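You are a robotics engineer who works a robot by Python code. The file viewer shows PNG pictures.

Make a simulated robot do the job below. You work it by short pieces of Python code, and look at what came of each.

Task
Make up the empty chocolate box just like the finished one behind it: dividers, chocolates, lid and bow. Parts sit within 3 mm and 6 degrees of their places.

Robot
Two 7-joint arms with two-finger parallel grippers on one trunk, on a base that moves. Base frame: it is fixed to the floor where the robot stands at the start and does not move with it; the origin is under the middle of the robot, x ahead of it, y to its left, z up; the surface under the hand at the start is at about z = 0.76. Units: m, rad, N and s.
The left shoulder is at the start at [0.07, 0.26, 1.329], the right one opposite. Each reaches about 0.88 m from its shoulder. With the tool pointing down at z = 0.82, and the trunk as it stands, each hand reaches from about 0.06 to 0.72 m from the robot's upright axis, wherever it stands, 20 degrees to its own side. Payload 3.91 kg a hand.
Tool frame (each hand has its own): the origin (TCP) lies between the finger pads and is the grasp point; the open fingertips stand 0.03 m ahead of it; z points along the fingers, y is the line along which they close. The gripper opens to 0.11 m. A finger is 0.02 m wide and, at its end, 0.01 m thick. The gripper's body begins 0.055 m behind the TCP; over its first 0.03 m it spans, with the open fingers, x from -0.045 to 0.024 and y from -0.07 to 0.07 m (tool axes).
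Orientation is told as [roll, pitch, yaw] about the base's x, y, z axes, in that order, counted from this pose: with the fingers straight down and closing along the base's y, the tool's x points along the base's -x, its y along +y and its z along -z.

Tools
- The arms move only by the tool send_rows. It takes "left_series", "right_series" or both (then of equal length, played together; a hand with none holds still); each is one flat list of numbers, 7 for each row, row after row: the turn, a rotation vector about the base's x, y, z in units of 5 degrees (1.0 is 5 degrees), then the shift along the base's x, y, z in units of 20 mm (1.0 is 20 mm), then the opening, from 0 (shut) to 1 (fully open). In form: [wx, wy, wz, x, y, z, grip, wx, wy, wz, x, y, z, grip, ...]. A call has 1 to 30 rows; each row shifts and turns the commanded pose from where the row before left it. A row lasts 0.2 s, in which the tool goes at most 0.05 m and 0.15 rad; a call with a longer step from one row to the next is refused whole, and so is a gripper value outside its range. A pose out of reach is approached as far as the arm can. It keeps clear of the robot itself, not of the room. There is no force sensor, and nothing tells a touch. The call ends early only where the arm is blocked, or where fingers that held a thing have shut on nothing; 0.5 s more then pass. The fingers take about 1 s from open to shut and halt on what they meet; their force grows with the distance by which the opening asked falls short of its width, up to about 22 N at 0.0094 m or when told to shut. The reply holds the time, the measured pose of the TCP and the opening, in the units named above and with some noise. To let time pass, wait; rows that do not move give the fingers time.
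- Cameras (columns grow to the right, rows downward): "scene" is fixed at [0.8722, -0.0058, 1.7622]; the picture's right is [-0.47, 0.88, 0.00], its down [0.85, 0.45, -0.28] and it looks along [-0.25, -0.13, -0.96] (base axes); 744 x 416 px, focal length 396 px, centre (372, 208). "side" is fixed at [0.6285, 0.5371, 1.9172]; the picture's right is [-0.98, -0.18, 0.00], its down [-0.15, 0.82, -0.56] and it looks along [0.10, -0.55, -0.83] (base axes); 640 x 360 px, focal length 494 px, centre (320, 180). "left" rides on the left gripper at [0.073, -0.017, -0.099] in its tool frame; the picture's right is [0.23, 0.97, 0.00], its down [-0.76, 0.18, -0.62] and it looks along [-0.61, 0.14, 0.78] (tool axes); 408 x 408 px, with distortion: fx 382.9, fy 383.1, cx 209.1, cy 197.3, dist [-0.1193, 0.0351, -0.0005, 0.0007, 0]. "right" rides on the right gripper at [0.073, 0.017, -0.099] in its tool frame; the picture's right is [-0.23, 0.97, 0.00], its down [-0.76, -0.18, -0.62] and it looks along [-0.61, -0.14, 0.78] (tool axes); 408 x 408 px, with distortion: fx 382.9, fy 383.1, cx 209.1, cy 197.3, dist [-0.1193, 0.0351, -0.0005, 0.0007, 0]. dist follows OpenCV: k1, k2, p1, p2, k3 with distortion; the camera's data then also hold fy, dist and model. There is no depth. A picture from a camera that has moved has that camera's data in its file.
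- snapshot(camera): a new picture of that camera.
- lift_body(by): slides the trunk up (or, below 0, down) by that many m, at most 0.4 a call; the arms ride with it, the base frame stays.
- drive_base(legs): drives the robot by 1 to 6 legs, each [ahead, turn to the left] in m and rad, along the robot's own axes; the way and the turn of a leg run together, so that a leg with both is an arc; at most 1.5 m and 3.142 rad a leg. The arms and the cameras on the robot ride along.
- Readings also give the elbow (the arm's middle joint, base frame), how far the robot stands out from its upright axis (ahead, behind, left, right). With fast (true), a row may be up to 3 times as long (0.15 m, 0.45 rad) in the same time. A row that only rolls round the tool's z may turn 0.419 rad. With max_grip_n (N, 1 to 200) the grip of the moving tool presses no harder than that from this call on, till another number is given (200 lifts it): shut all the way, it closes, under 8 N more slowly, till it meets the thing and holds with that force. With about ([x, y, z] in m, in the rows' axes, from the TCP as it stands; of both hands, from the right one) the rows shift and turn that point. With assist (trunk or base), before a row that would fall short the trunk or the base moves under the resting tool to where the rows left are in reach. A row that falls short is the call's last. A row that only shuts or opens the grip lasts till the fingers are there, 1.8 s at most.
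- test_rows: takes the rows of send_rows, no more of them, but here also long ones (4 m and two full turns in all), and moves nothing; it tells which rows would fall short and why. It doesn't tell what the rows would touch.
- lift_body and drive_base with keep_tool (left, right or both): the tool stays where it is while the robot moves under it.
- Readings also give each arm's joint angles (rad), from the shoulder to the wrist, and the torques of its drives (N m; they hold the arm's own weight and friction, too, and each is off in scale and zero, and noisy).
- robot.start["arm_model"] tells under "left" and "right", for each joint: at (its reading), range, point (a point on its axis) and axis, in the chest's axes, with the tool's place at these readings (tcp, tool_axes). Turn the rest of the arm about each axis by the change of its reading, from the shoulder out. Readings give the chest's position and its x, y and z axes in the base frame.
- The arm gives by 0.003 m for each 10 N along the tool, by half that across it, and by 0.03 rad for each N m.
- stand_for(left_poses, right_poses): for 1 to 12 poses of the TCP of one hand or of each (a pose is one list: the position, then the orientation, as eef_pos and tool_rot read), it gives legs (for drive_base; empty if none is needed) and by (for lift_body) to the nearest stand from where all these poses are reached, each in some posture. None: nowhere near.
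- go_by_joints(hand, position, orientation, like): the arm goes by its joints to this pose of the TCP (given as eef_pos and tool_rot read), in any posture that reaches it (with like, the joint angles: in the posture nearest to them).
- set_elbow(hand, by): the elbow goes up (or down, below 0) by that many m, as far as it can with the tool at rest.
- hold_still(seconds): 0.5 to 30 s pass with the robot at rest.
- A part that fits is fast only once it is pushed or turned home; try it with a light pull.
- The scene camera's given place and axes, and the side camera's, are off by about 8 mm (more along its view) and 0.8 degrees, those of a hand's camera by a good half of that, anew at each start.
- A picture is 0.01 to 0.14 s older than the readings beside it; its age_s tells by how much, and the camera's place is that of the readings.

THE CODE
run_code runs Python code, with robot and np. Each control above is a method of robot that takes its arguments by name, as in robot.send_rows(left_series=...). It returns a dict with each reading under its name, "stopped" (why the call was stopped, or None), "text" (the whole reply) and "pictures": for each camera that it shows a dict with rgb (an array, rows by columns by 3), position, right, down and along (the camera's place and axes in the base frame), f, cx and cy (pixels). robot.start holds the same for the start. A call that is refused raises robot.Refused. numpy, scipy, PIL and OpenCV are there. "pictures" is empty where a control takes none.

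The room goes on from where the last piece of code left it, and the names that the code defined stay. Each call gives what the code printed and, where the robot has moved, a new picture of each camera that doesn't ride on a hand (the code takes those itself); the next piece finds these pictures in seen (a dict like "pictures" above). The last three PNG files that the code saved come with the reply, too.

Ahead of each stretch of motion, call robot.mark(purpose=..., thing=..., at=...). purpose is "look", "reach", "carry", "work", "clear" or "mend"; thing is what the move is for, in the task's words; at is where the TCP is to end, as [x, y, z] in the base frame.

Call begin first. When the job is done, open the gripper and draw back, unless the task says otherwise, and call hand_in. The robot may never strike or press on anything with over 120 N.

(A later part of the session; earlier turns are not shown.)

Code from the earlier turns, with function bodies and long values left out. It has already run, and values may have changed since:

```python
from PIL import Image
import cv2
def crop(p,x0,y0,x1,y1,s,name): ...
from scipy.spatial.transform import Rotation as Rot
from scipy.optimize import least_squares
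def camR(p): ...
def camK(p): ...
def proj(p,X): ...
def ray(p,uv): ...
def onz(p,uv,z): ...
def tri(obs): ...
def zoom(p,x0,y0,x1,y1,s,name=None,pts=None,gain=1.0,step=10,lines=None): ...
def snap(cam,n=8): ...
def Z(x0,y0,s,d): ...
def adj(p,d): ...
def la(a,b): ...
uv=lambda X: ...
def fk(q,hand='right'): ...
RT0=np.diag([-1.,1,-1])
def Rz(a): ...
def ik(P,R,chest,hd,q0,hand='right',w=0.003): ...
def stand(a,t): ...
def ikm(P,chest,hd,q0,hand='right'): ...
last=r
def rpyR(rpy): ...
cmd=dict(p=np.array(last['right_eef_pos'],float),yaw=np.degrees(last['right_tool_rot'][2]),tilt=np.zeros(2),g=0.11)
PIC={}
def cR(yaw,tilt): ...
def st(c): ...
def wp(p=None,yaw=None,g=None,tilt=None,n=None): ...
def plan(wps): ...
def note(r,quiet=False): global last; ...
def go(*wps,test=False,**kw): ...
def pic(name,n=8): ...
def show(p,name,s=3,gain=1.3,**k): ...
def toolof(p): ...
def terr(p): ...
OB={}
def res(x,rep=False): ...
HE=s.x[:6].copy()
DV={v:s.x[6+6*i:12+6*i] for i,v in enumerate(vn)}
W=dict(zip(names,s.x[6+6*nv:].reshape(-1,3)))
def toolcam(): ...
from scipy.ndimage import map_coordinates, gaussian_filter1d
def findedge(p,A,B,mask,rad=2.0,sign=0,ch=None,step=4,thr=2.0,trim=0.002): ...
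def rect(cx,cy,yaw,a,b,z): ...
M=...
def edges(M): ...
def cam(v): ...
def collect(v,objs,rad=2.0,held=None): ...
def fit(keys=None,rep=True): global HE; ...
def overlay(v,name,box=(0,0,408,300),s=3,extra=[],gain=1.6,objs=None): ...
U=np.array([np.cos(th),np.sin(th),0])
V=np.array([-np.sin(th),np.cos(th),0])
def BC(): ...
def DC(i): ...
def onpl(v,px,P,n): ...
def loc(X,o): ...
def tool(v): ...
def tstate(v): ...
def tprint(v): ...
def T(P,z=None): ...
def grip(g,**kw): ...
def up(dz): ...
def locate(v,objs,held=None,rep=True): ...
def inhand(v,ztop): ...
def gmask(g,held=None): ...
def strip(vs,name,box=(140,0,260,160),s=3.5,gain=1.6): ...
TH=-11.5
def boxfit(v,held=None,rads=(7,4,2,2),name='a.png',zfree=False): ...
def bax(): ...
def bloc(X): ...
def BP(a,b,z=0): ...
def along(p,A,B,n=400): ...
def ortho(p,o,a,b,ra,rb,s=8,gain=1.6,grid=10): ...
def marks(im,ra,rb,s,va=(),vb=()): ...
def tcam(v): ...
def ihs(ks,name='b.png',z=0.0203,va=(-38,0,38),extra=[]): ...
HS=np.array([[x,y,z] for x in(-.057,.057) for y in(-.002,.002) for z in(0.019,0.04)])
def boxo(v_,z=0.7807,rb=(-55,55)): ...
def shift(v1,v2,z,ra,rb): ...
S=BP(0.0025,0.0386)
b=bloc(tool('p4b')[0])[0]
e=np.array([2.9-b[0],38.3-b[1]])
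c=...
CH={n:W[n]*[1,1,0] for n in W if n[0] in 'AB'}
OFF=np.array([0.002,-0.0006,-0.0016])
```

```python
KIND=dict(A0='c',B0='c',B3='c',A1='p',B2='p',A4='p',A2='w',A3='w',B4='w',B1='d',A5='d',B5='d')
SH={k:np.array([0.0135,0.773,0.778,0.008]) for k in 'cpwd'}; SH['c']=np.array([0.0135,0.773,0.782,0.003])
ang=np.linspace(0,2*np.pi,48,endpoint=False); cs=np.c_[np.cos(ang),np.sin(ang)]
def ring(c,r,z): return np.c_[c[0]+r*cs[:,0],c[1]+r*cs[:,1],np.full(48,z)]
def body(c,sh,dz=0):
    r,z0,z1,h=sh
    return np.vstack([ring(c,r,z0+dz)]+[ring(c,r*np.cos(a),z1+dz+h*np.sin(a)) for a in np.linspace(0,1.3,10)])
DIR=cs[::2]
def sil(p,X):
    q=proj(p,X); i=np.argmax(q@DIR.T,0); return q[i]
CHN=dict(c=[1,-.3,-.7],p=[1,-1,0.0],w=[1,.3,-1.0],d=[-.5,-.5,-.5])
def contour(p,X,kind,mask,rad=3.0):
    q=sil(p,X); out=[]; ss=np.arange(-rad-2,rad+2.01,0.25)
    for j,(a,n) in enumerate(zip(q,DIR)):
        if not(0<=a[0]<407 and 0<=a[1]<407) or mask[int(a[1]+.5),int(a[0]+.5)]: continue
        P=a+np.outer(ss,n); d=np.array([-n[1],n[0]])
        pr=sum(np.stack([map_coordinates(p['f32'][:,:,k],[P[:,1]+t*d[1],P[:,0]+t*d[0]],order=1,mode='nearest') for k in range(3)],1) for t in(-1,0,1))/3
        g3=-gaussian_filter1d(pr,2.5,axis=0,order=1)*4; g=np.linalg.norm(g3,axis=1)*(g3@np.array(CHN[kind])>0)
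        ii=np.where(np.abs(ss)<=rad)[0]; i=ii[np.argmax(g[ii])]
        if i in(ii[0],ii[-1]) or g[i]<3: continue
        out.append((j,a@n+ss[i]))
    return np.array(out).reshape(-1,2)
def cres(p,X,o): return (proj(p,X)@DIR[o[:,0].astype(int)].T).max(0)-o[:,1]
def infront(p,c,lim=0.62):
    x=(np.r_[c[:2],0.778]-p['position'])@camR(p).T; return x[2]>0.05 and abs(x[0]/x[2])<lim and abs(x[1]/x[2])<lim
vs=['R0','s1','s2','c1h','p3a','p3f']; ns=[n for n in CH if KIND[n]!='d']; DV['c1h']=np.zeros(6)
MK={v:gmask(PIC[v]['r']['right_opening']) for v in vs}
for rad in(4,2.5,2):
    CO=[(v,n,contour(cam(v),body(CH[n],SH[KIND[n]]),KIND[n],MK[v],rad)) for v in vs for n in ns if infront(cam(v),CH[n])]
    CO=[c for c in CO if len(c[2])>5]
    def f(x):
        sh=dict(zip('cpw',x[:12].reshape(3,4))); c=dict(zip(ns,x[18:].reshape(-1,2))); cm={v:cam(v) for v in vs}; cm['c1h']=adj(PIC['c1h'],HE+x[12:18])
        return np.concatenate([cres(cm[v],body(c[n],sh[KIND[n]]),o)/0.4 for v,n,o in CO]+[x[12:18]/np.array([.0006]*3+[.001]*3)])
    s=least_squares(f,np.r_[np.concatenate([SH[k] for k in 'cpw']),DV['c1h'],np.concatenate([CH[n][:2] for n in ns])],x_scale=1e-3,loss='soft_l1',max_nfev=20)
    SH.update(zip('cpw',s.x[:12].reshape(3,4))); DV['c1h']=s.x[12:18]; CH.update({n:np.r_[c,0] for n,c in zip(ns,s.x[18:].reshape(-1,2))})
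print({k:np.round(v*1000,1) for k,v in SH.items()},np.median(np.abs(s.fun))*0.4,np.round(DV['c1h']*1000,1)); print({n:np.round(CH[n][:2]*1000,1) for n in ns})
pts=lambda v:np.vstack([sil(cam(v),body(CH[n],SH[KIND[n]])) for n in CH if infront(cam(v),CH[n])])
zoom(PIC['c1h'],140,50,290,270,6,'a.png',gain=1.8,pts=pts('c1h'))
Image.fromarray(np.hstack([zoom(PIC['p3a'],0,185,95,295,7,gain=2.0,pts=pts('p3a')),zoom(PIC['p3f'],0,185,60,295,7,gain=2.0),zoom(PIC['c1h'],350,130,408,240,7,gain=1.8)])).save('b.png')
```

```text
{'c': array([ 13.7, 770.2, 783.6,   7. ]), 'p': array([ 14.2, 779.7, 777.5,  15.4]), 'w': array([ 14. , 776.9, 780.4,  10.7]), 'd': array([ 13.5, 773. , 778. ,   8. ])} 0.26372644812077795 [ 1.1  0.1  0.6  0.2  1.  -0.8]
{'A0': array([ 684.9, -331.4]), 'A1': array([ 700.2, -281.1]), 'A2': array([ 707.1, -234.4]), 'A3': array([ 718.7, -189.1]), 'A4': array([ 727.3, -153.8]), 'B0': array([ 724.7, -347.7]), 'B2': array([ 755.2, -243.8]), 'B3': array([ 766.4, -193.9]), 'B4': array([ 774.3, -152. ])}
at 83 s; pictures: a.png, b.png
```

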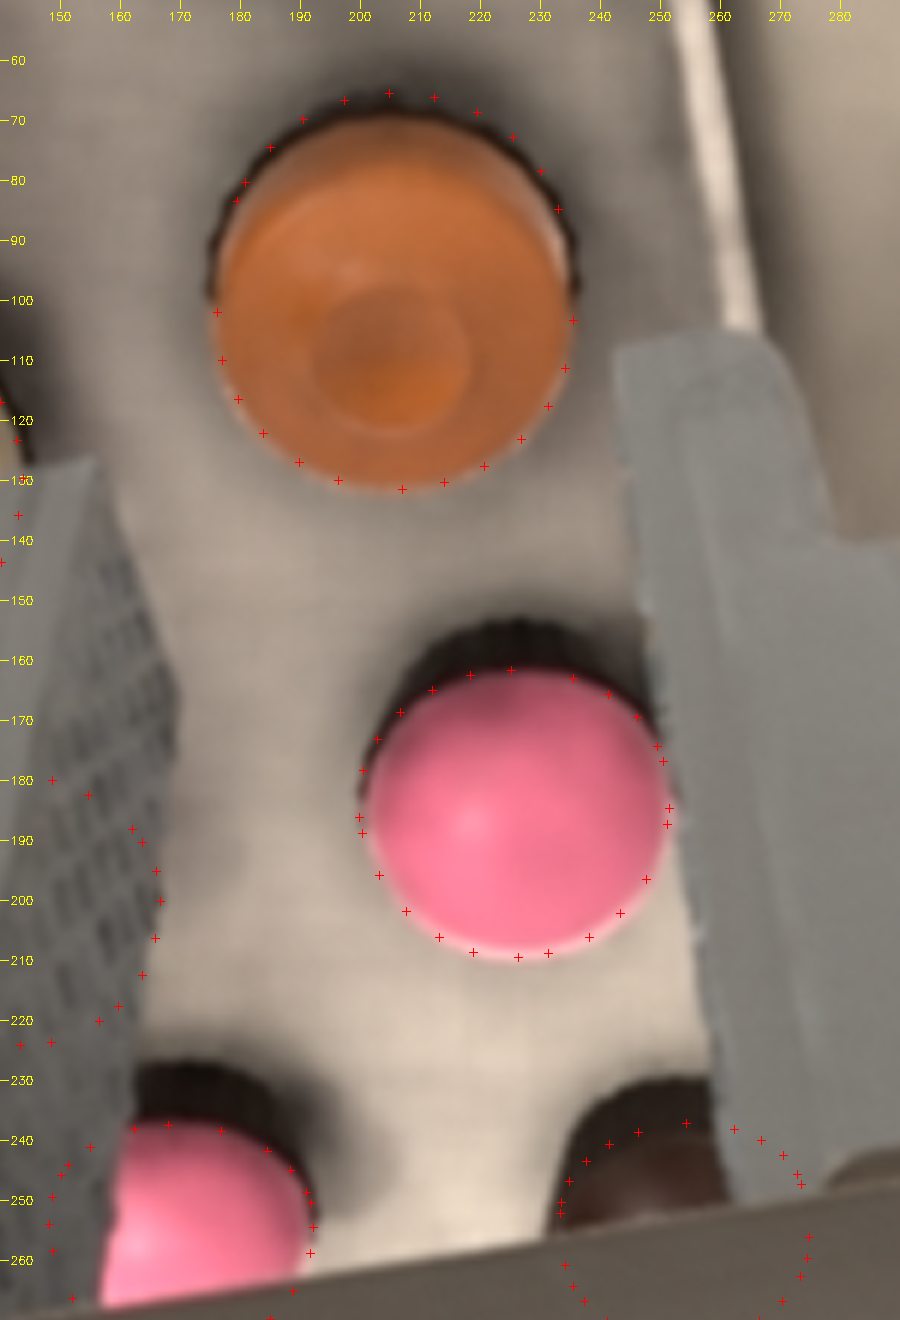

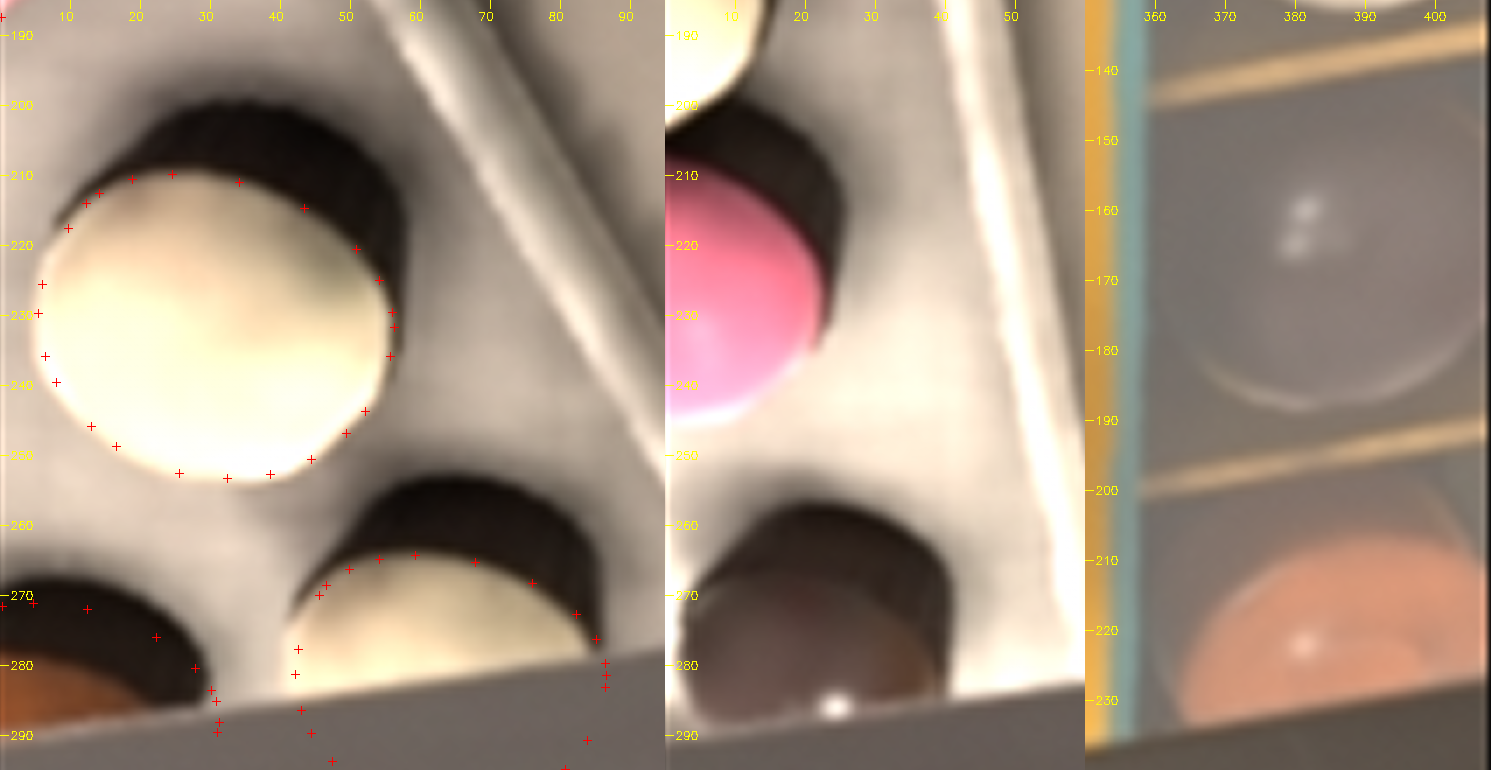

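```python
def cup(c,x): return np.vstack([ring(c,x[0],x[1]),ring(c,0.0146,0.7775)])
x=np.array([0.013,0.763])
for rad in(4,2.5):
    CO=[]
    for v in vs:
        for n in ns:
            if not infront(cam(v),CH[n]): continue
            o=contour(cam(v),cup(CH[n],x),'d',MK[v],rad)
            dn=proj(cam(v),CH[n]+[0,0,0.763])[0]-proj(cam(v),CH[n]+[0,0,0.778])[0]
            o=o[DIR[o[:,0].astype(int)]@dn>5]
            if len(o): CO.append((v,n,o))
    s=least_squares(lambda x:np.concatenate([cres(cam(v),cup(CH[n],x),o) for v,n,o in CO]),x,x_scale=1e-3,loss='soft_l1',f_scale=0.4); x=s.x
    print(x,len(s.fun),np.median(np.abs(s.fun)))
ra=(-45,45); rb=(-10,36)
a=marks(ortho(tcam('c1h'),[0.0097,0,0],[0,1,0],[0,0,1],ra,rb,12,grid=5),ra,rb,12,(-16.2,16.2,-26.2,26.2),(30,))
b=marks(ortho(tcam('p1a'),[0.0097,0,0],[0,1,0],[0,0,1],ra,rb,12,grid=5),ra,rb,12,(-.75,.75,-10.75,10.75),(30,))
Image.fromarray(np.vstack([a,b])).save('a.png')
```

```text
[0.01213596 0.76520697] 172 0.3363873955430563
[0.01191758 0.76514012] 191 0.37952480859584625
at 83 s; pictures: a.png
```

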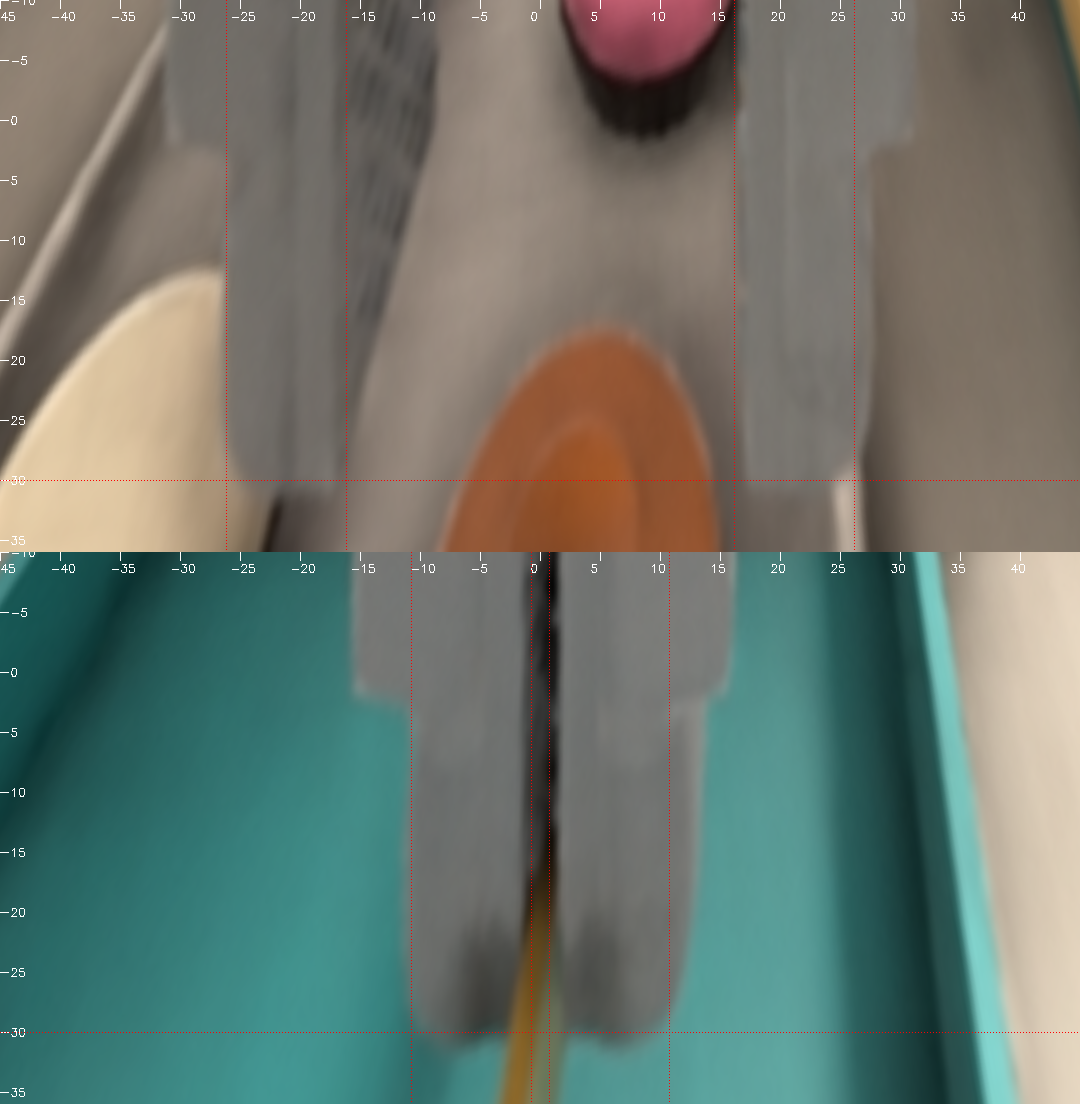

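```python
SH['c'][1]=0.7775; SH['p']=np.array([0.014,0.778,0.7795,0.0122]); SH['d']=SH['p'].copy()
def chfit(p,c,kind,g,dz=0,rads=(8,4,2.5),mask=None):
    m=gmask(g) if mask is None else mask; c=np.array(c[:2])
    for rad in rads:
        o=contour(p,body(c,SH[kind],dz),kind,m,rad)
        s=least_squares(lambda x:cres(p,body(x,SH[kind],dz),o),c,x_scale=1e-3,loss='soft_l1',f_scale=0.4); c=s.x
    return np.r_[c,0],len(o),round(float(np.median(np.abs(s.fun))),2)
tprint('c1h'); print(loc(tool('c1h')[0],CH['B3']))
go(wp(T(CH['B3'],0.825),g=0.037,n=2),wp(T(CH['B3'],0.8098),n=3),wp(n=1))
pic('c1a'); tprint('c1a'); c,n_,e=chfit(cam('c1a'),CH['B3'],'c',0.036); print(c,n_,e,loc(tool('c1a')[0],c))
_=zoom(PIC['c1a'],40,40,340,260,4,'a.png',gain=1.6,pts=sil(cam('c1a'),body(c,SH['c'])))
```

```text
c1h true [ 765.9 -194.2  844.6] yaw -101.63 off [ 1.7 -1.  -2. ] rot off deg [ 0.08  0.23 -0.13]
[[ -0.4  -0.4 844.6]]
t 84.7 pos [0.7666, -0.1948, 0.8087] err mm [ 2.2 -1.5 -2.7] rot err mrad [ 2.  4. -2.] open 0.0363 stopped None 
   q [1.176, 0.264, 2.073, 1.426, 1.129, -0.318, -1.07] tau [16.68, 5.11, -4.71, 1.28, 0.22, -0.05, -0.09] elbow [0.7139 0.1594 1.1776] chest z 1.3286
c1a true [ 767.2 -192.7  809.8] yaw -101.64 off [ 2.7  0.6 -1.6] rot off deg [ 0.01  0.21 -0.14]
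[ 0.76717893 -0.19094274  0.        ] 22 0.35 [[  0.3  -1.7 809.8]]
at 85 s; pictures: scene, side, a.png
```

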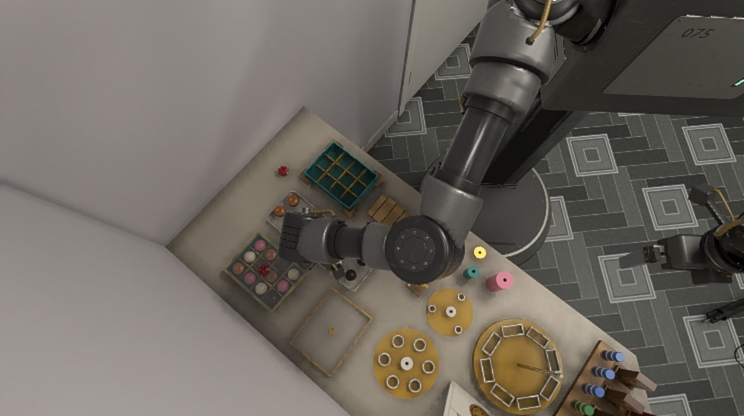

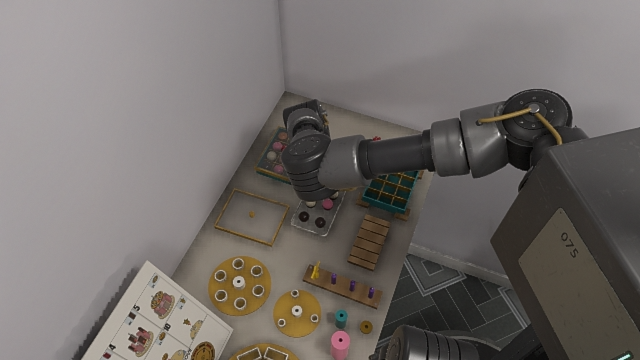

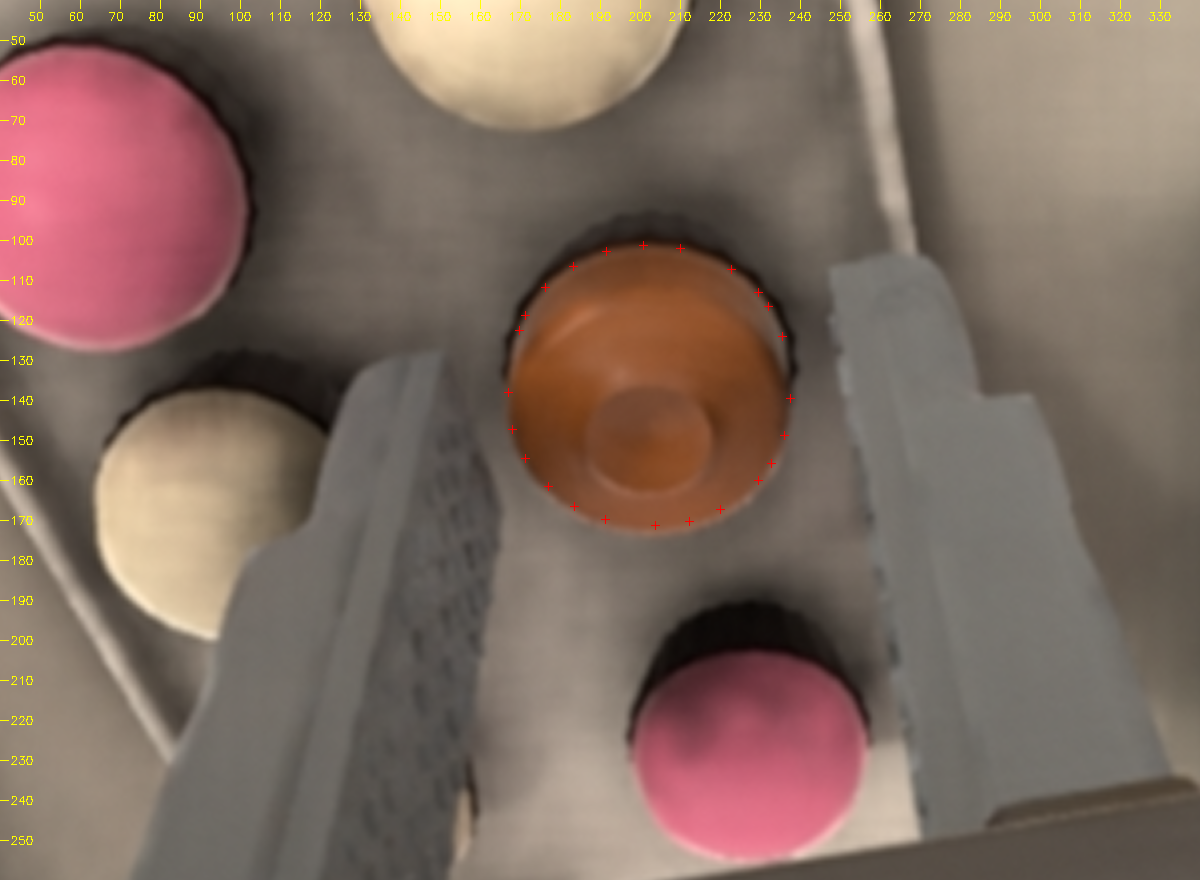

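```python
def prior(v):
    """view correction that blends the picture's pose, the reading and the commanded pose"""
    DV[v]=np.zeros(6); P,Rt=toolof(PIC[v]); r=PIC[v]['r']
    Pm=(P+r['right_eef_pos']+(PIC[v]['cmd'][:3]+OFF if 'cmd' in PIC[v] else (P+r['right_eef_pos'])/2))/3
    w=0.5*(rpyR(r['right_tool_rot'])*Rot.from_matrix(Rt@RT0).inv()).as_rotvec(); R=camR(PIC[v])
    return np.r_[R@(Pm-P+np.cross(w,PIC[v]['position']-P)),R@w]
vs=['R0','s1','s2','c1h','c1a','p3a','p3f']; MK={v:gmask(PIC[v]['r']['right_opening']) for v in vs}
fv=['c1h','c1a']; d0={v:prior(v) for v in fv}; DV.update(d0)
def shapefit(vs,fv,ns,kinds='cpw',rads=(4,2.5,2),skip=()):
  nk=4*len(kinds); nf=6*len(fv)
  for rad in rads:
    CO=[(v,n,contour(cam(v),body(CH[n],SH[KIND[n]]),KIND[n],MK[v],rad if v in fv else 2)) for v in vs for n in ns if infront(cam(v),CH[n]) and (v,n) not in skip]
    CO=[c for c in CO if len(c[2])>5]
    def f(x):
        sh=dict(zip(kinds,x[:nk].reshape(-1,4))); c=dict(zip(ns,x[nk+nf:].reshape(-1,2))); cm={v:cam(v) for v in vs}; D=x[nk:nk+nf].reshape(-1,6)
        for v,d in zip(fv,D): cm[v]=adj(PIC[v],HE+d)
        return np.concatenate([cres(cm[v],body(c[n],sh[KIND[n]]),o)/0.6 for v,n,o in CO]+[(d-d0[v])/np.array([.0005]*3+[.001]*3) for v,d in zip(fv,D)])
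    s=least_squares(f,np.r_[np.concatenate([SH[k] for k in kinds]),np.concatenate([DV[v] for v in fv]),np.concatenate([CH[n][:2] for n in ns])],x_scale=1e-3,loss='soft_l1',max_nfev=15)
    SH.update(zip(kinds,s.x[:nk].reshape(-1,4))); DV.update(zip(fv,s.x[nk:nk+nf].reshape(-1,6))); CH.update({n:np.r_[c,0] for n,c in zip(ns,s.x[nk+nf:].reshape(-1,2))})
  print({k:np.round(v*1000,1) for k,v in SH.items()},np.median(np.abs(s.fun))*0.6,[np.round((DV[v]-d0[v])*1000,1) for v in fv]); print({n:np.round(CH[n][:2]*1000,1) for n in ns})
shapefit(vs,fv,ns)
tprint('c1a'); print(loc(tool('c1a')[0],CH['B3']))
_=zoom(PIC['c1a'],20,20,320,260,4,'a.png',gain=1.6,pts=pts('c1a'))
```

```text
{'c': array([ 14.1, 776.2, 781.4,  11. ]), 'p': array([ 14.3, 777.6, 777.8,  14.8]), 'w': array([ 14. , 777. , 780.1,  11.1]), 'd': array([ 14. , 778. , 779.5,  12.2])} 0.2727315861210897 [array([ 0.1,  0.4,  0.4,  0. ,  0.6, -1. ]), array([ 0.3,  1.2,  0.1, -0.5,  0.1,  0.5])]
{'A0': array([ 685. , -330.8]), 'A1': array([ 700.2, -281.1]), 'A2': array([ 707.1, -234.4]), 'A3': array([ 718.7, -189.1]), 'A4': array([ 727.3, -153.8]), 'B0': array([ 724.1, -347.2]), 'B2': array([ 755.3, -243.9]), 'B3': array([ 766.3, -194. ]), 'B4': array([ 774.4, -152. ])}
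c1a true [ 766.6 -194.9  810.1] yaw -101.66 off [ 2.2 -1.6 -1.3] rot off deg [ 0.02  0.2  -0.16]
[[  0.5  -0.8 810.1]]
at 85 s; pictures: a.png
```

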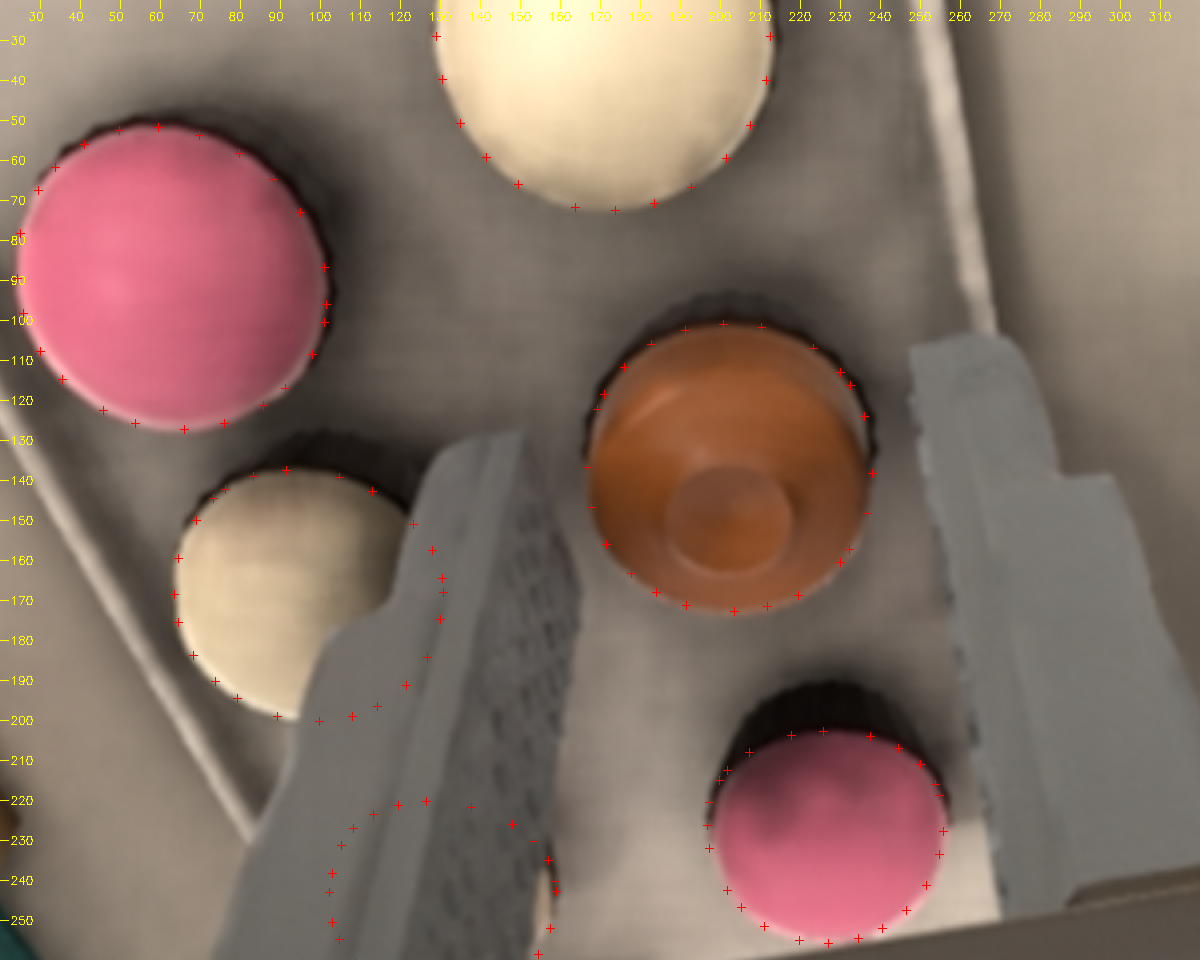

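```python
def heldfit(v,kind,zg,c0=None):
    """chocolate's place in the tool frame, given the TCP height zg at which it was gripped"""
    P,Rt=tool(v); c,n_,e=chfit(cam(v),P if c0 is None else c0,kind,PIC[v]['r']['right_opening'],P[2]-zg)
    c[2]=P[2]-0.03; d=Rt.T@(c-P); print('   in hand',np.round(d[:2]*1000,1),n_,e); return c,d
def chstrip(ks,name='b.png',P=None):
    Image.fromarray(np.hstack([zoom(PIC[k],140,70,270,200,3,gain=1.6,step=20,pts=None if P is None else P.get(k)) for k in ks])).save(name)
grip(0,max_grip_n=5); pic('c1b',4); DV['c1b']=prior('c1b'); heldfit('c1b','c',0.810)
robot.mark(purpose='carry',thing='caramel chocolate',at=BP(0,0.019,0.8125).tolist())
go(wp(up(0.008),n=2),wp(up(0.036),n=2))
pic('c1c',4); DV['c1c']=prior('c1c'); heldfit('c1c','c',0.810); chstrip(['c1a','c1b','c1c'])
```

```text
t 85.9 pos [0.7661, -0.195, 0.8082] err mm [ 1.7 -1.7 -3.2] rot err mrad [ 2.  6. -2.] open 0.0274 stopped None 
   q [1.175, 0.265, 2.073, 1.424, 1.131, -0.318, -1.07] tau [16.46, 5.47, -4.66, 1.93, 0.02, -0.04, -0.13] elbow [0.7113 0.1555 1.1755] chest z 1.3286
   in hand [0.7 0. ] 15 0.06
t 87.2 pos [0.7679, -0.1952, 0.8454] err mm [ 3.5 -1.9 -2. ] rot err mrad [ 2.  4. -2.] open 0.0274 stopped None 
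   q [1.239, 0.253, 2.014, 1.527, 1.203, -0.302, -1.15] tau [16.23, 4.79, -4.69, 0.93, -0.01, -0.01, 0.0] elbow [0.721  0.1709 1.1974] chest z 1.3285
   in hand [ 1.  -0.5] 12 0.66
at 87 s; pictures: scene, side, b.png
```

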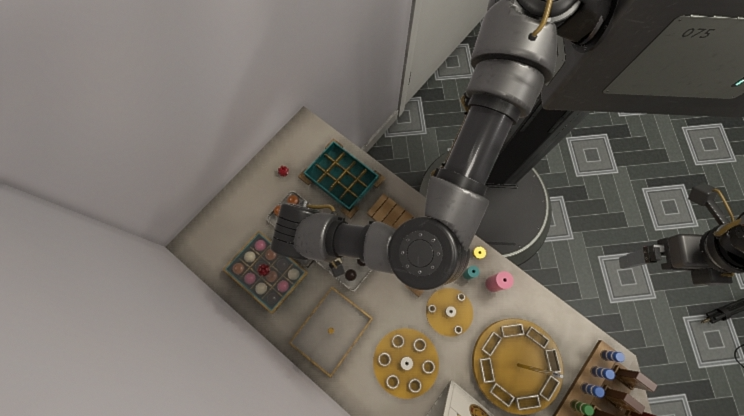

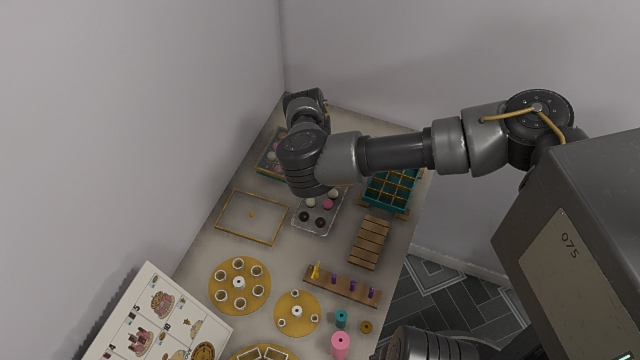

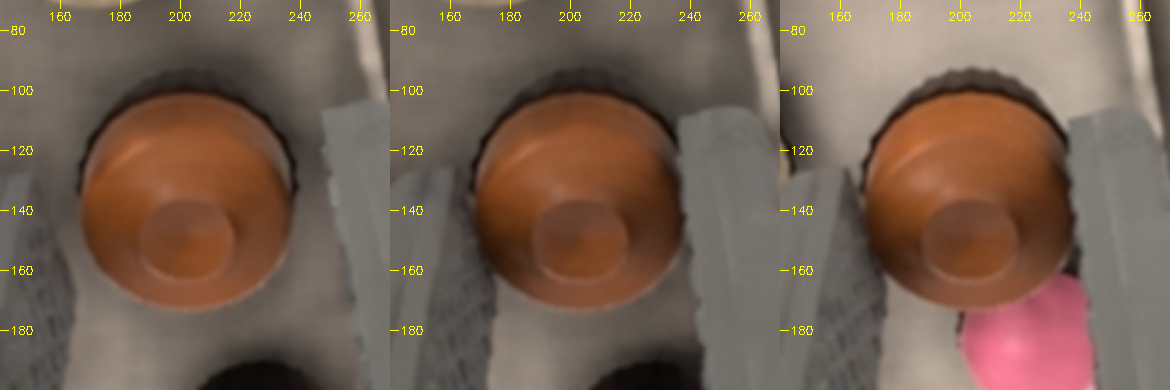

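```python
_edges0=edges
def edges(M):
    E={}
    for k,e in enumerate(rect(M['bx'],M['by'],M['byaw'],M['ba'],M['bb'],M['bz'])): E['bo',k]=e
    for k,e in enumerate(rect(M['bx'],M['by'],M['byaw'],M['ba']-M['bt'],M['bb']-M['bt'],M['bz'])): E['bi',k]=(e[0],e[1],-e[2])
    a=M['byaw']; u=np.array([np.cos(a),np.sin(a)]); v=np.array([-np.sin(a),np.cos(a)]); o=np.array([M['bx'],M['by']])
    for i,(c,ya,L) in enumerate([(o+0.0192*u,a+np.pi/2,0.074),(o-0.019*u,a+np.pi/2,0.074),(o-0.0378*v,a,0.055),(o+0.0001*v,a,0.055),(o+0.038*v,a,0.055)]):
        R_=rect(c[0],c[1],ya,L,0.00123,0.7807)
        for k in(0,2): E[f'g{i}',k]=R_[k]
    return E
GRID=['bo','bi']+[f'g{i}' for i in range(5)]; PLACED={}
def CELL(r,c,z=0): return BP(0.038*(r-1),0.038*(c-1.5),z)
def hullmask(m,p,X):
    c=(X-p['position'])@camR(p).T
    if c[:,2].min()>0.03 and np.abs(c[:,:2]/c[:,2:]).max()<1.1: cv2.fillConvexPoly(m,cv2.convexHull(np.round(proj(p,X)).astype(np.int32)),1)
def collect(v,objs,rad=2.0,held=None):
    p=cam(v); m=gmask(PIC[v]['r']['right_opening'],held); O={}; m2=m.copy()
    for rc in PLACED: hullmask(m2,p,body(CELL(*rc),[0.0155,0.779,0.779,0.012]))
    for key,(A,B,n) in edges(M).items():
        if key[0] not in objs: continue
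        facing=(p['position']-A)@n<0
        if key[0]=='bo': ch=[0,.7,.7] if facing else [-1,.5,.3]
        elif key[0]=='bi': ch=[0,.7,.7]
        else: ch=[.8,.5,-.3]
        if key[0]=='bo' and facing and abs((p['position']-A)@n)<0.015: continue
        o=findedge(p,A,B,m2 if key[0][0]=='g' else m,rad,n,ch,trim=0.003)
        if len(o): O[key]=o
    return O
def boxfit(v,held=None,rads=(7,4,2),name=None,objs=GRID):
    ks=['bx','by','byaw']; m0=np.array([M[k] for k in ks]); d0=prior(v); DV[v]=d0
    for rad in rads:
        O_=collect(v,objs,rad,held); O=np.vstack(list(O_.values())); w=np.concatenate([np.full(len(o),min(1,np.sqrt((3 if k[0][0]=='g' else 8)/len(o)))) for k,o in O_.items()])
        def f(x):
            E=edges({**M,**dict(zip(ks,x[:3]))}); X=np.vstack([E[k][0]+np.outer(o[:,0],E[k][1]-E[k][0]) for k,o in O_.items()])
            z=((proj(adj(PIC[v],x[3:]+HE),X)-O[:,1:3])*O[:,3:5]).sum(1)/0.4
            return np.r_[w*z/(1+z*z/2)**0.25,(x[:3]-m0)/[.002,.002,.02],(x[3:]-d0)/np.array([.0005]*3+[.001]*3)]
        s=least_squares(f,np.r_[[M[k] for k in ks],DV[v]],x_scale=1e-3); M.update(zip(ks,s.x[:3])); DV[v]=s.x[3:]
    P,dp,e=tstate(v)
    print('  ',v,len(O),'med',round(np.median(np.abs(s.fun[:-9]/w))*0.4,2),'box',np.round(BC()[:2]*1000,1),round(np.degrees(M['byaw']),2),'off',np.round(dp*1000,1),'tool in box',bloc(P)[0],'yaw rel',round(PIC[v]['cmd'][3]+e[2]-np.degrees(M['byaw']),2))
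    if name: overlay(v,name)
    return O_
HC=np.vstack([ring([0,0],0.0155,0.018),ring([0,0],0.0155,0.046)])
M.update(bx=0.565,by=-0.2535)
S=CELL(1,2)-0.0008*V; P0=cmd['p']+OFF
go(wp(T(0.5*(P0+S),0.858),n=5),wp(T(S,0.845),n=5),wp(T(S,0.83),n=3))
pic('c1d',6); boxfit('c1d',HC,name='a.png'); c,d=heldfit('c1d','c',0.810); print(bloc(c))
```

```text
t 90.2 pos [0.5688, -0.237, 0.8305] err mm [ 2.1 -1.9 -1.1] rot err mrad [ 3.  4. -2.] open 0.0274 stopped None 
   q [1.133, 0.503, 2.342, 1.965, 1.203, -0.555, -1.869] tau [10.21, 5.9, -4.06, 3.11, -0.07, -0.17, -0.03] elbow [0.723  0.0739 1.1718] chest z 1.3283
   c1d 421 med 0.38 box [ 564.2 -252.8] -11.52 off [ 2.  -0.5 -0.9] tool in box [  1.   17.7 830.7] yaw rel -90.08
   in hand [ 0.5 -0.1] 14 0.53
[[  0.8  18.3 800.7]]
at 90 s; pictures: scene, side, a.png
```

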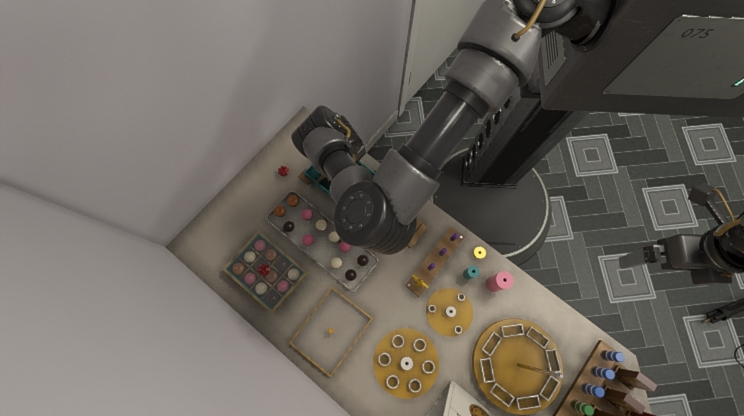

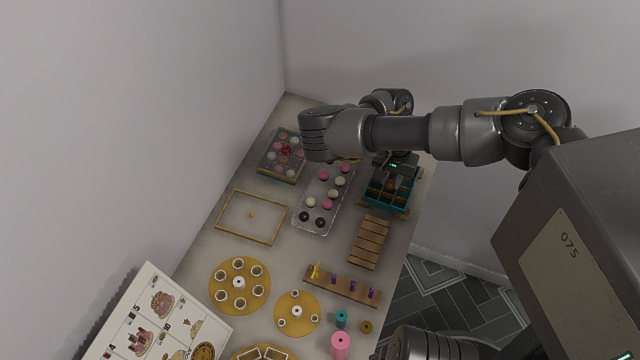

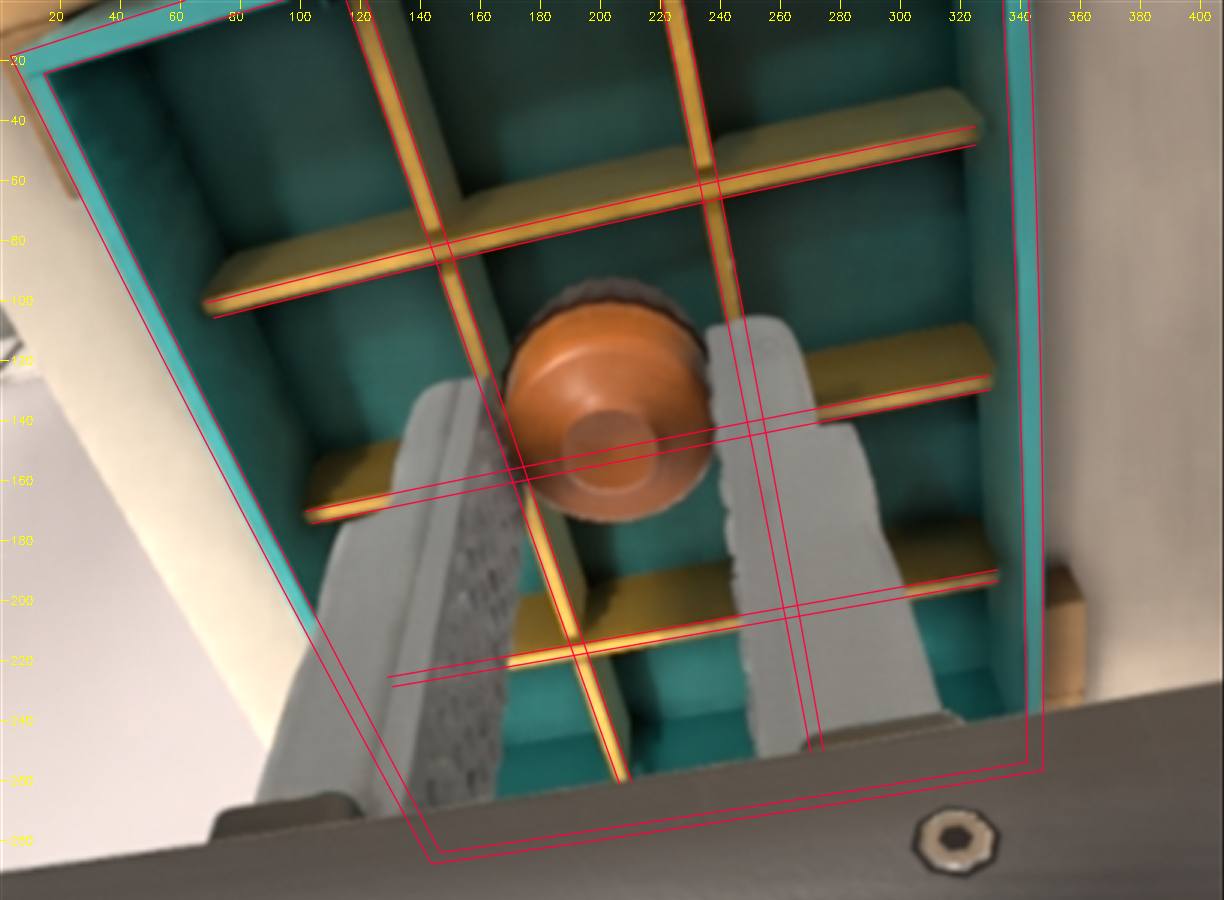

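```python
S=CELL(1,2)-0.0007*V
go(wp(T(S,0.8125),n=4),wp(n=1))
pic('c1e',6); boxfit('c1e',HC); c,d=heldfit('c1e','c',0.810); e=bloc(c)[0][:2]-[0,19]; print('error',e)
def placed(v,rc,kind):
    c,n_,e=chfit(cam(v),CELL(*rc),kind,PIC[v]['r']['right_opening'],-0.0022); d=bloc(c)[0][:2]-bloc(CELL(*rc))[0][:2]; print('   placed',rc,kind,np.round(d,1),n_,e)
    return sil(cam(v),body(c,SH[kind],-0.0022)),d
if np.hypot(*e)<1.5:
    robot.mark(purpose='clear',thing='caramel chocolate',at=(S+[0,0,0.84]).tolist())
    grip(0.034); pic('c1f',6); PLACED[1,2]='c'; boxfit('c1f',rads=(4,2)); q,_=placed('c1f',(1,2),'c'); chstrip(['c1d','c1e','c1f'],P={'c1f':q})
```

```text
t 91.3 pos [0.569, -0.2353, 0.8123] err mm [ 3.1 -1.  -1.8] rot err mrad [ 3.  4. -2.] open 0.0274 stopped None 
   q [1.094, 0.485, 2.375, 1.913, 1.169, -0.578, -1.808] tau [9.93, 5.65, -4.13, 3.37, -0.07, -0.14, -0.02] elbow [0.7182 0.0751 1.1606] chest z 1.3283
   c1e 367 med 0.42 box [ 564.7 -252.9] -11.54 off [ 2.4 -0.9 -1.7] tool in box [ -0.1  18.1 812.4] yaw rel -90.06
   in hand [ 0.6 -0.1] 11 0.2
error [-0.3 -0.2]
t 91.9 pos [0.5692, -0.2353, 0.8121] err mm [ 3.3 -1.  -2. ] rot err mrad [ 3.  4. -2.] open 0.0344 stopped None 
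   q [1.094, 0.485, 2.375, 1.911, 1.168, -0.576, -1.806] tau [9.83, 6.37, -3.81, 3.51, 0.12, -0.11, -0.09] elbow [0.715  0.077  1.1586] chest z 1.3283
   c1f 411 med 0.41 box [ 564.5 -253. ] -11.56 off [ 2.6 -0.9 -2.1] tool in box [  0.3  18.2 812. ] yaw rel -90.04
   placed (1, 2) c [ 0.1 -0.4] 24 0.71
at 92 s; pictures: scene, side, b.png
```

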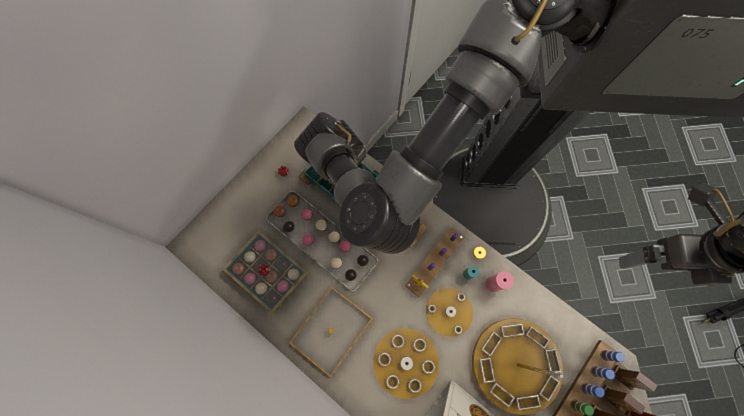

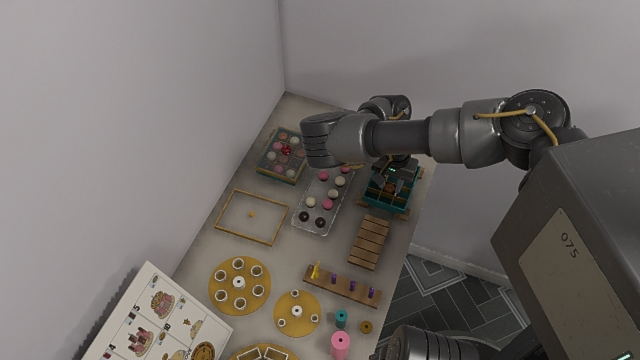

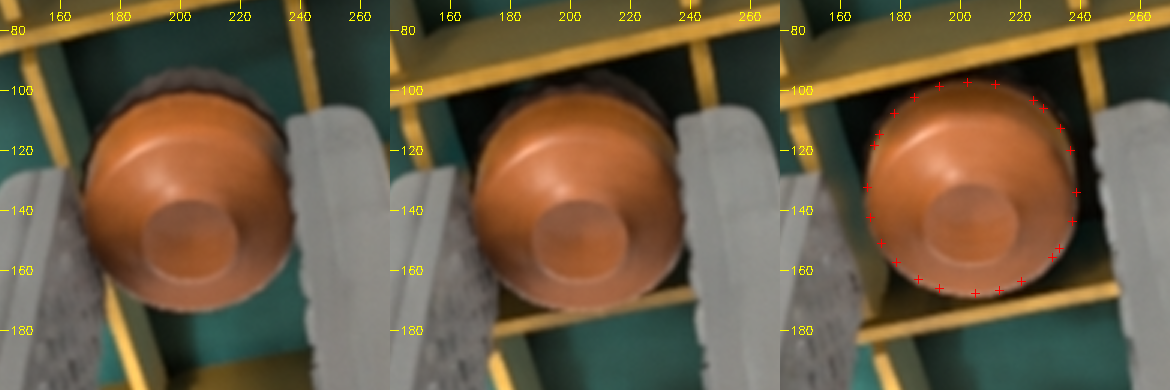

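```python
def full(c,kind,dz=0): return np.vstack([body(c,SH[kind],dz),ring(c,0.012,0.765+dz),ring(c,0.0147,0.777+dz)])
def shp(c,kind,dz=0): return full(c,kind,dz) if kind=='d' else body(c,SH[kind],dz)
def chfit(p,c,kind,g,dz=0,rads=(7,4,2.5),mask=None):
    m=gmask(g) if mask is None else mask; c=np.array(c[:2])
    for rad in rads:
        o=contour(p,shp(c,kind,dz),kind,m,rad)
        s=least_squares(lambda x:cres(p,shp(x,kind,dz),o),c,x_scale=1e-3,loss='soft_l1',f_scale=0.4); c=s.x
    return np.r_[c,0],len(o),round(float(np.median(np.abs(s.fun))),2)
SH['d']=np.array([0.0142,0.7775,0.778,0.014])
for n in('A5','B5','B1'):
    r_=chfit(cam('s1'),CH[n],'d',0.11,rads=(3,2)); print(n,CH[n],r_); CH[n]=r_[0]
r_=chfit(cam('R0'),CH['B1'],'d',0.11,rads=(3,2)); print(r_); CH['B1']=(CH['B1']+r_[0])/2
OFF=np.array([0.0023,-0.0009,-0.0018])
NAME=dict(c='caramel chocolate',p='pink chocolate',w='white chocolate',d='dark chocolate'); ZG=dict(c=0.8098,p=0.808,w=0.8085,d=0.808)
def here(): return cmd['p']+OFF
def reach(n,yaw,g=0.036):
    k=KIND[n]; G=CH[n]; P0=here(); y0=cmd['yaw']; m=int(max(5,np.ceil(abs(yaw-y0)/14)))
    robot.mark(purpose='reach',thing=NAME[k],at=(G+[0,0,ZG[k]]).tolist())
    go(wp(T(P0,max(0.832,P0[2]+0.012)),n=2),wp(T(0.5*(P0+G),0.853),0.5*(y0+yaw),g=g,n=m),wp(T(G,0.831),yaw,n=m),wp(T(G,ZG[k]),n=4),wp(n=1))
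    v=n+'a'; pic(v,6); DV[v]=prior(v); c,n_,e=chfit(cam(v),G,k,last['right_opening']); P,Rt=tool(v); c[2]=P[2]-0.03; d=(Rt.T@(c-P))[:2]*1000
    print('   before grip',np.round(d,1),n_,e,'z',round(P[2]*1000,1)); SIL[v]=sil(cam(v),shp(c,k)); return d
SIL={}
def take(n):
    k=KIND[n]; grip(0,max_grip_n=5); v=n+'b'; pic(v,5); DV[v]=prior(v); zg=tool(v)[0][2]; c,d=heldfit(v,k,zg); SIL[v]=sil(cam(v),shp(c,k))
    assert 0.024<last['right_opening']<0.031
    return zg,d
def slip(v1,v2):
    A,B=[cv2.GaussianBlur(PIC[k]['f32'],(0,0),0.8) for k in(v1,v2)]
    f=lambda I:np.sqrt(np.hypot(cv2.Sobel(I,-1,1,0),cv2.Sobel(I,-1,0,1)).sum(2)).astype(np.float32)
    r=cv2.matchTemplate(f(B)[80:200,160:246],f(A)[92:188,172:234],cv2.TM_CCOEFF_NORMED); _,mx,_,l=cv2.minMaxLoc(r); return l[0]-12,l[1]-12,round(mx,2)
def carry(n,rc,zg,d,zr=0.8125,yaw=None):
    k=KIND[n]; y0=cmd['yaw']; yaw=y0 if yaw is None else yaw; S=CELL(*rc)-Rz(yaw)@RT0@[d[0],0,0]; P0=here(); m=int(max(5,np.ceil(abs(yaw-y0)/14)))
    robot.mark(purpose='carry',thing=NAME[k],at=(S+[0,0,zr]).tolist())
    go(wp(up(0.008),n=1),wp(T(P0,0.843),n=3),wp(T(0.5*(P0+S),0.86),0.5*(y0+yaw),n=m),wp(T(S,0.843),yaw,n=m),wp(T(S,0.835),n=2),wp(T(S,zr),n=4),wp(n=1))
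    return check(n,rc,zg,d)
def check(n,rc,zg,d,v=None):
    k=KIND[n]; v=v or n+'e'; pic(v,6); boxfit(v,HC,rads=(5,3,2)); P,Rt=tool(v); e=bloc(P+Rt@[d[0],0.0001,0.035])[0][:2]-bloc(CELL(*rc))[0][:2]
    SIL[v]=sil(cam(v),shp(P+Rt@[d[0],0.0001,0.03],k,P[2]-zg))
    if k!='d': heldfit(v,k,zg)
    print('   error',e,'slip px',slip(n+'b',v)); return e
def release(n,rc,g=0.034):
    k=KIND[n]; robot.mark(purpose='clear',thing=NAME[k],at=(here()+[0,0,0.02]).tolist())
    grip(g); v=n+'f'; pic(v,6); PLACED[rc]=k; boxfit(v,rads=(4,2))
    if k!='d': SIL[v],_=placed(v,rc,k)
    else: SIL[v]=sil(cam(v),body(CELL(*rc),SH[k],-0.0022))
    chstrip([n+s for s in 'abef'],P=SIL)
d=reach('A4',TH-90,0.037)
if np.abs(d).max()<2.5:
    zg,d=take('A4'); e=carry('A4',(1,3),zg,d); chstrip(['A4a','A4b','A4e'],P=SIL)
```

```text
A5 [ 0.73698881 -0.09702626  0.        ] (array([ 0.73736272, -0.09555618,  0.        ]), 24, 0.98)
B5 [ 0.78328123 -0.10618068  0.        ] (array([ 0.78322582, -0.10493754,  0.        ]), 24, 0.96)
B1 [ 0.74857906 -0.30716512  0.        ] (array([ 0.7489568 , -0.30659773,  0.        ]), 19, 0.18)
(array([ 0.74820149, -0.30692985,  0.        ]), 23, 0.8)
t 95.5 pos [0.7266, -0.154, 0.8061] err mm [ 1.6 -1.1 -3.7] rot err mrad [ 3.  4. -2.] open 0.0374 stopped None 
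   q [1.251, 0.192, 2.217, 1.651, 1.014, -0.354, -1.201] tau [16.71, 3.7, -4.23, 1.99, 0.04, -0.2, -0.06] elbow [0.7133 0.1908 1.1948] chest z 1.3286
   before grip [0.8 0.6] 23 0.22 z 807.1
t 96.6 pos [0.7267, -0.1538, 0.8082] err mm [ 1.7 -0.9 -1.6] rot err mrad [ 3.  4. -2.] open 0.0276 stopped None 
   q [1.251, 0.192, 2.217, 1.653, 1.016, -0.354, -1.204] tau [15.96, 2.59, -4.09, 1.79, 0.02, -0.11, -0.09] elbow [0.7133 0.1908 1.1948] chest z 1.3286
   in hand [-0.3  0.2] 14 0.48
t 100.9 pos [0.5753, -0.1983, 0.8119] err mm [ 1.6 -2.4 -2.4] rot err mrad [ 3.  4. -2.] open 0.0276 stopped None 
   q [1.096, 0.353, 2.335, 1.972, 1.197, -0.628, -1.735] tau [11.0, 6.05, -3.44, 3.82, 0.0, -0.15, -0.05] elbow [0.7072 0.122  1.1523] chest z 1.3288
   A4e 252 med 0.25 box [ 564.3 -253. ] -11.64 off [ 2.  -1.5 -1.6] tool in box [ -0.   56.8 812.7] yaw rel -89.95
   in hand [-0.3  0.1] 12 0.4
   error [-0.  -0.4] slip px (0, 0, 0.51)
at 101 s; pictures: scene, side, b.png
```

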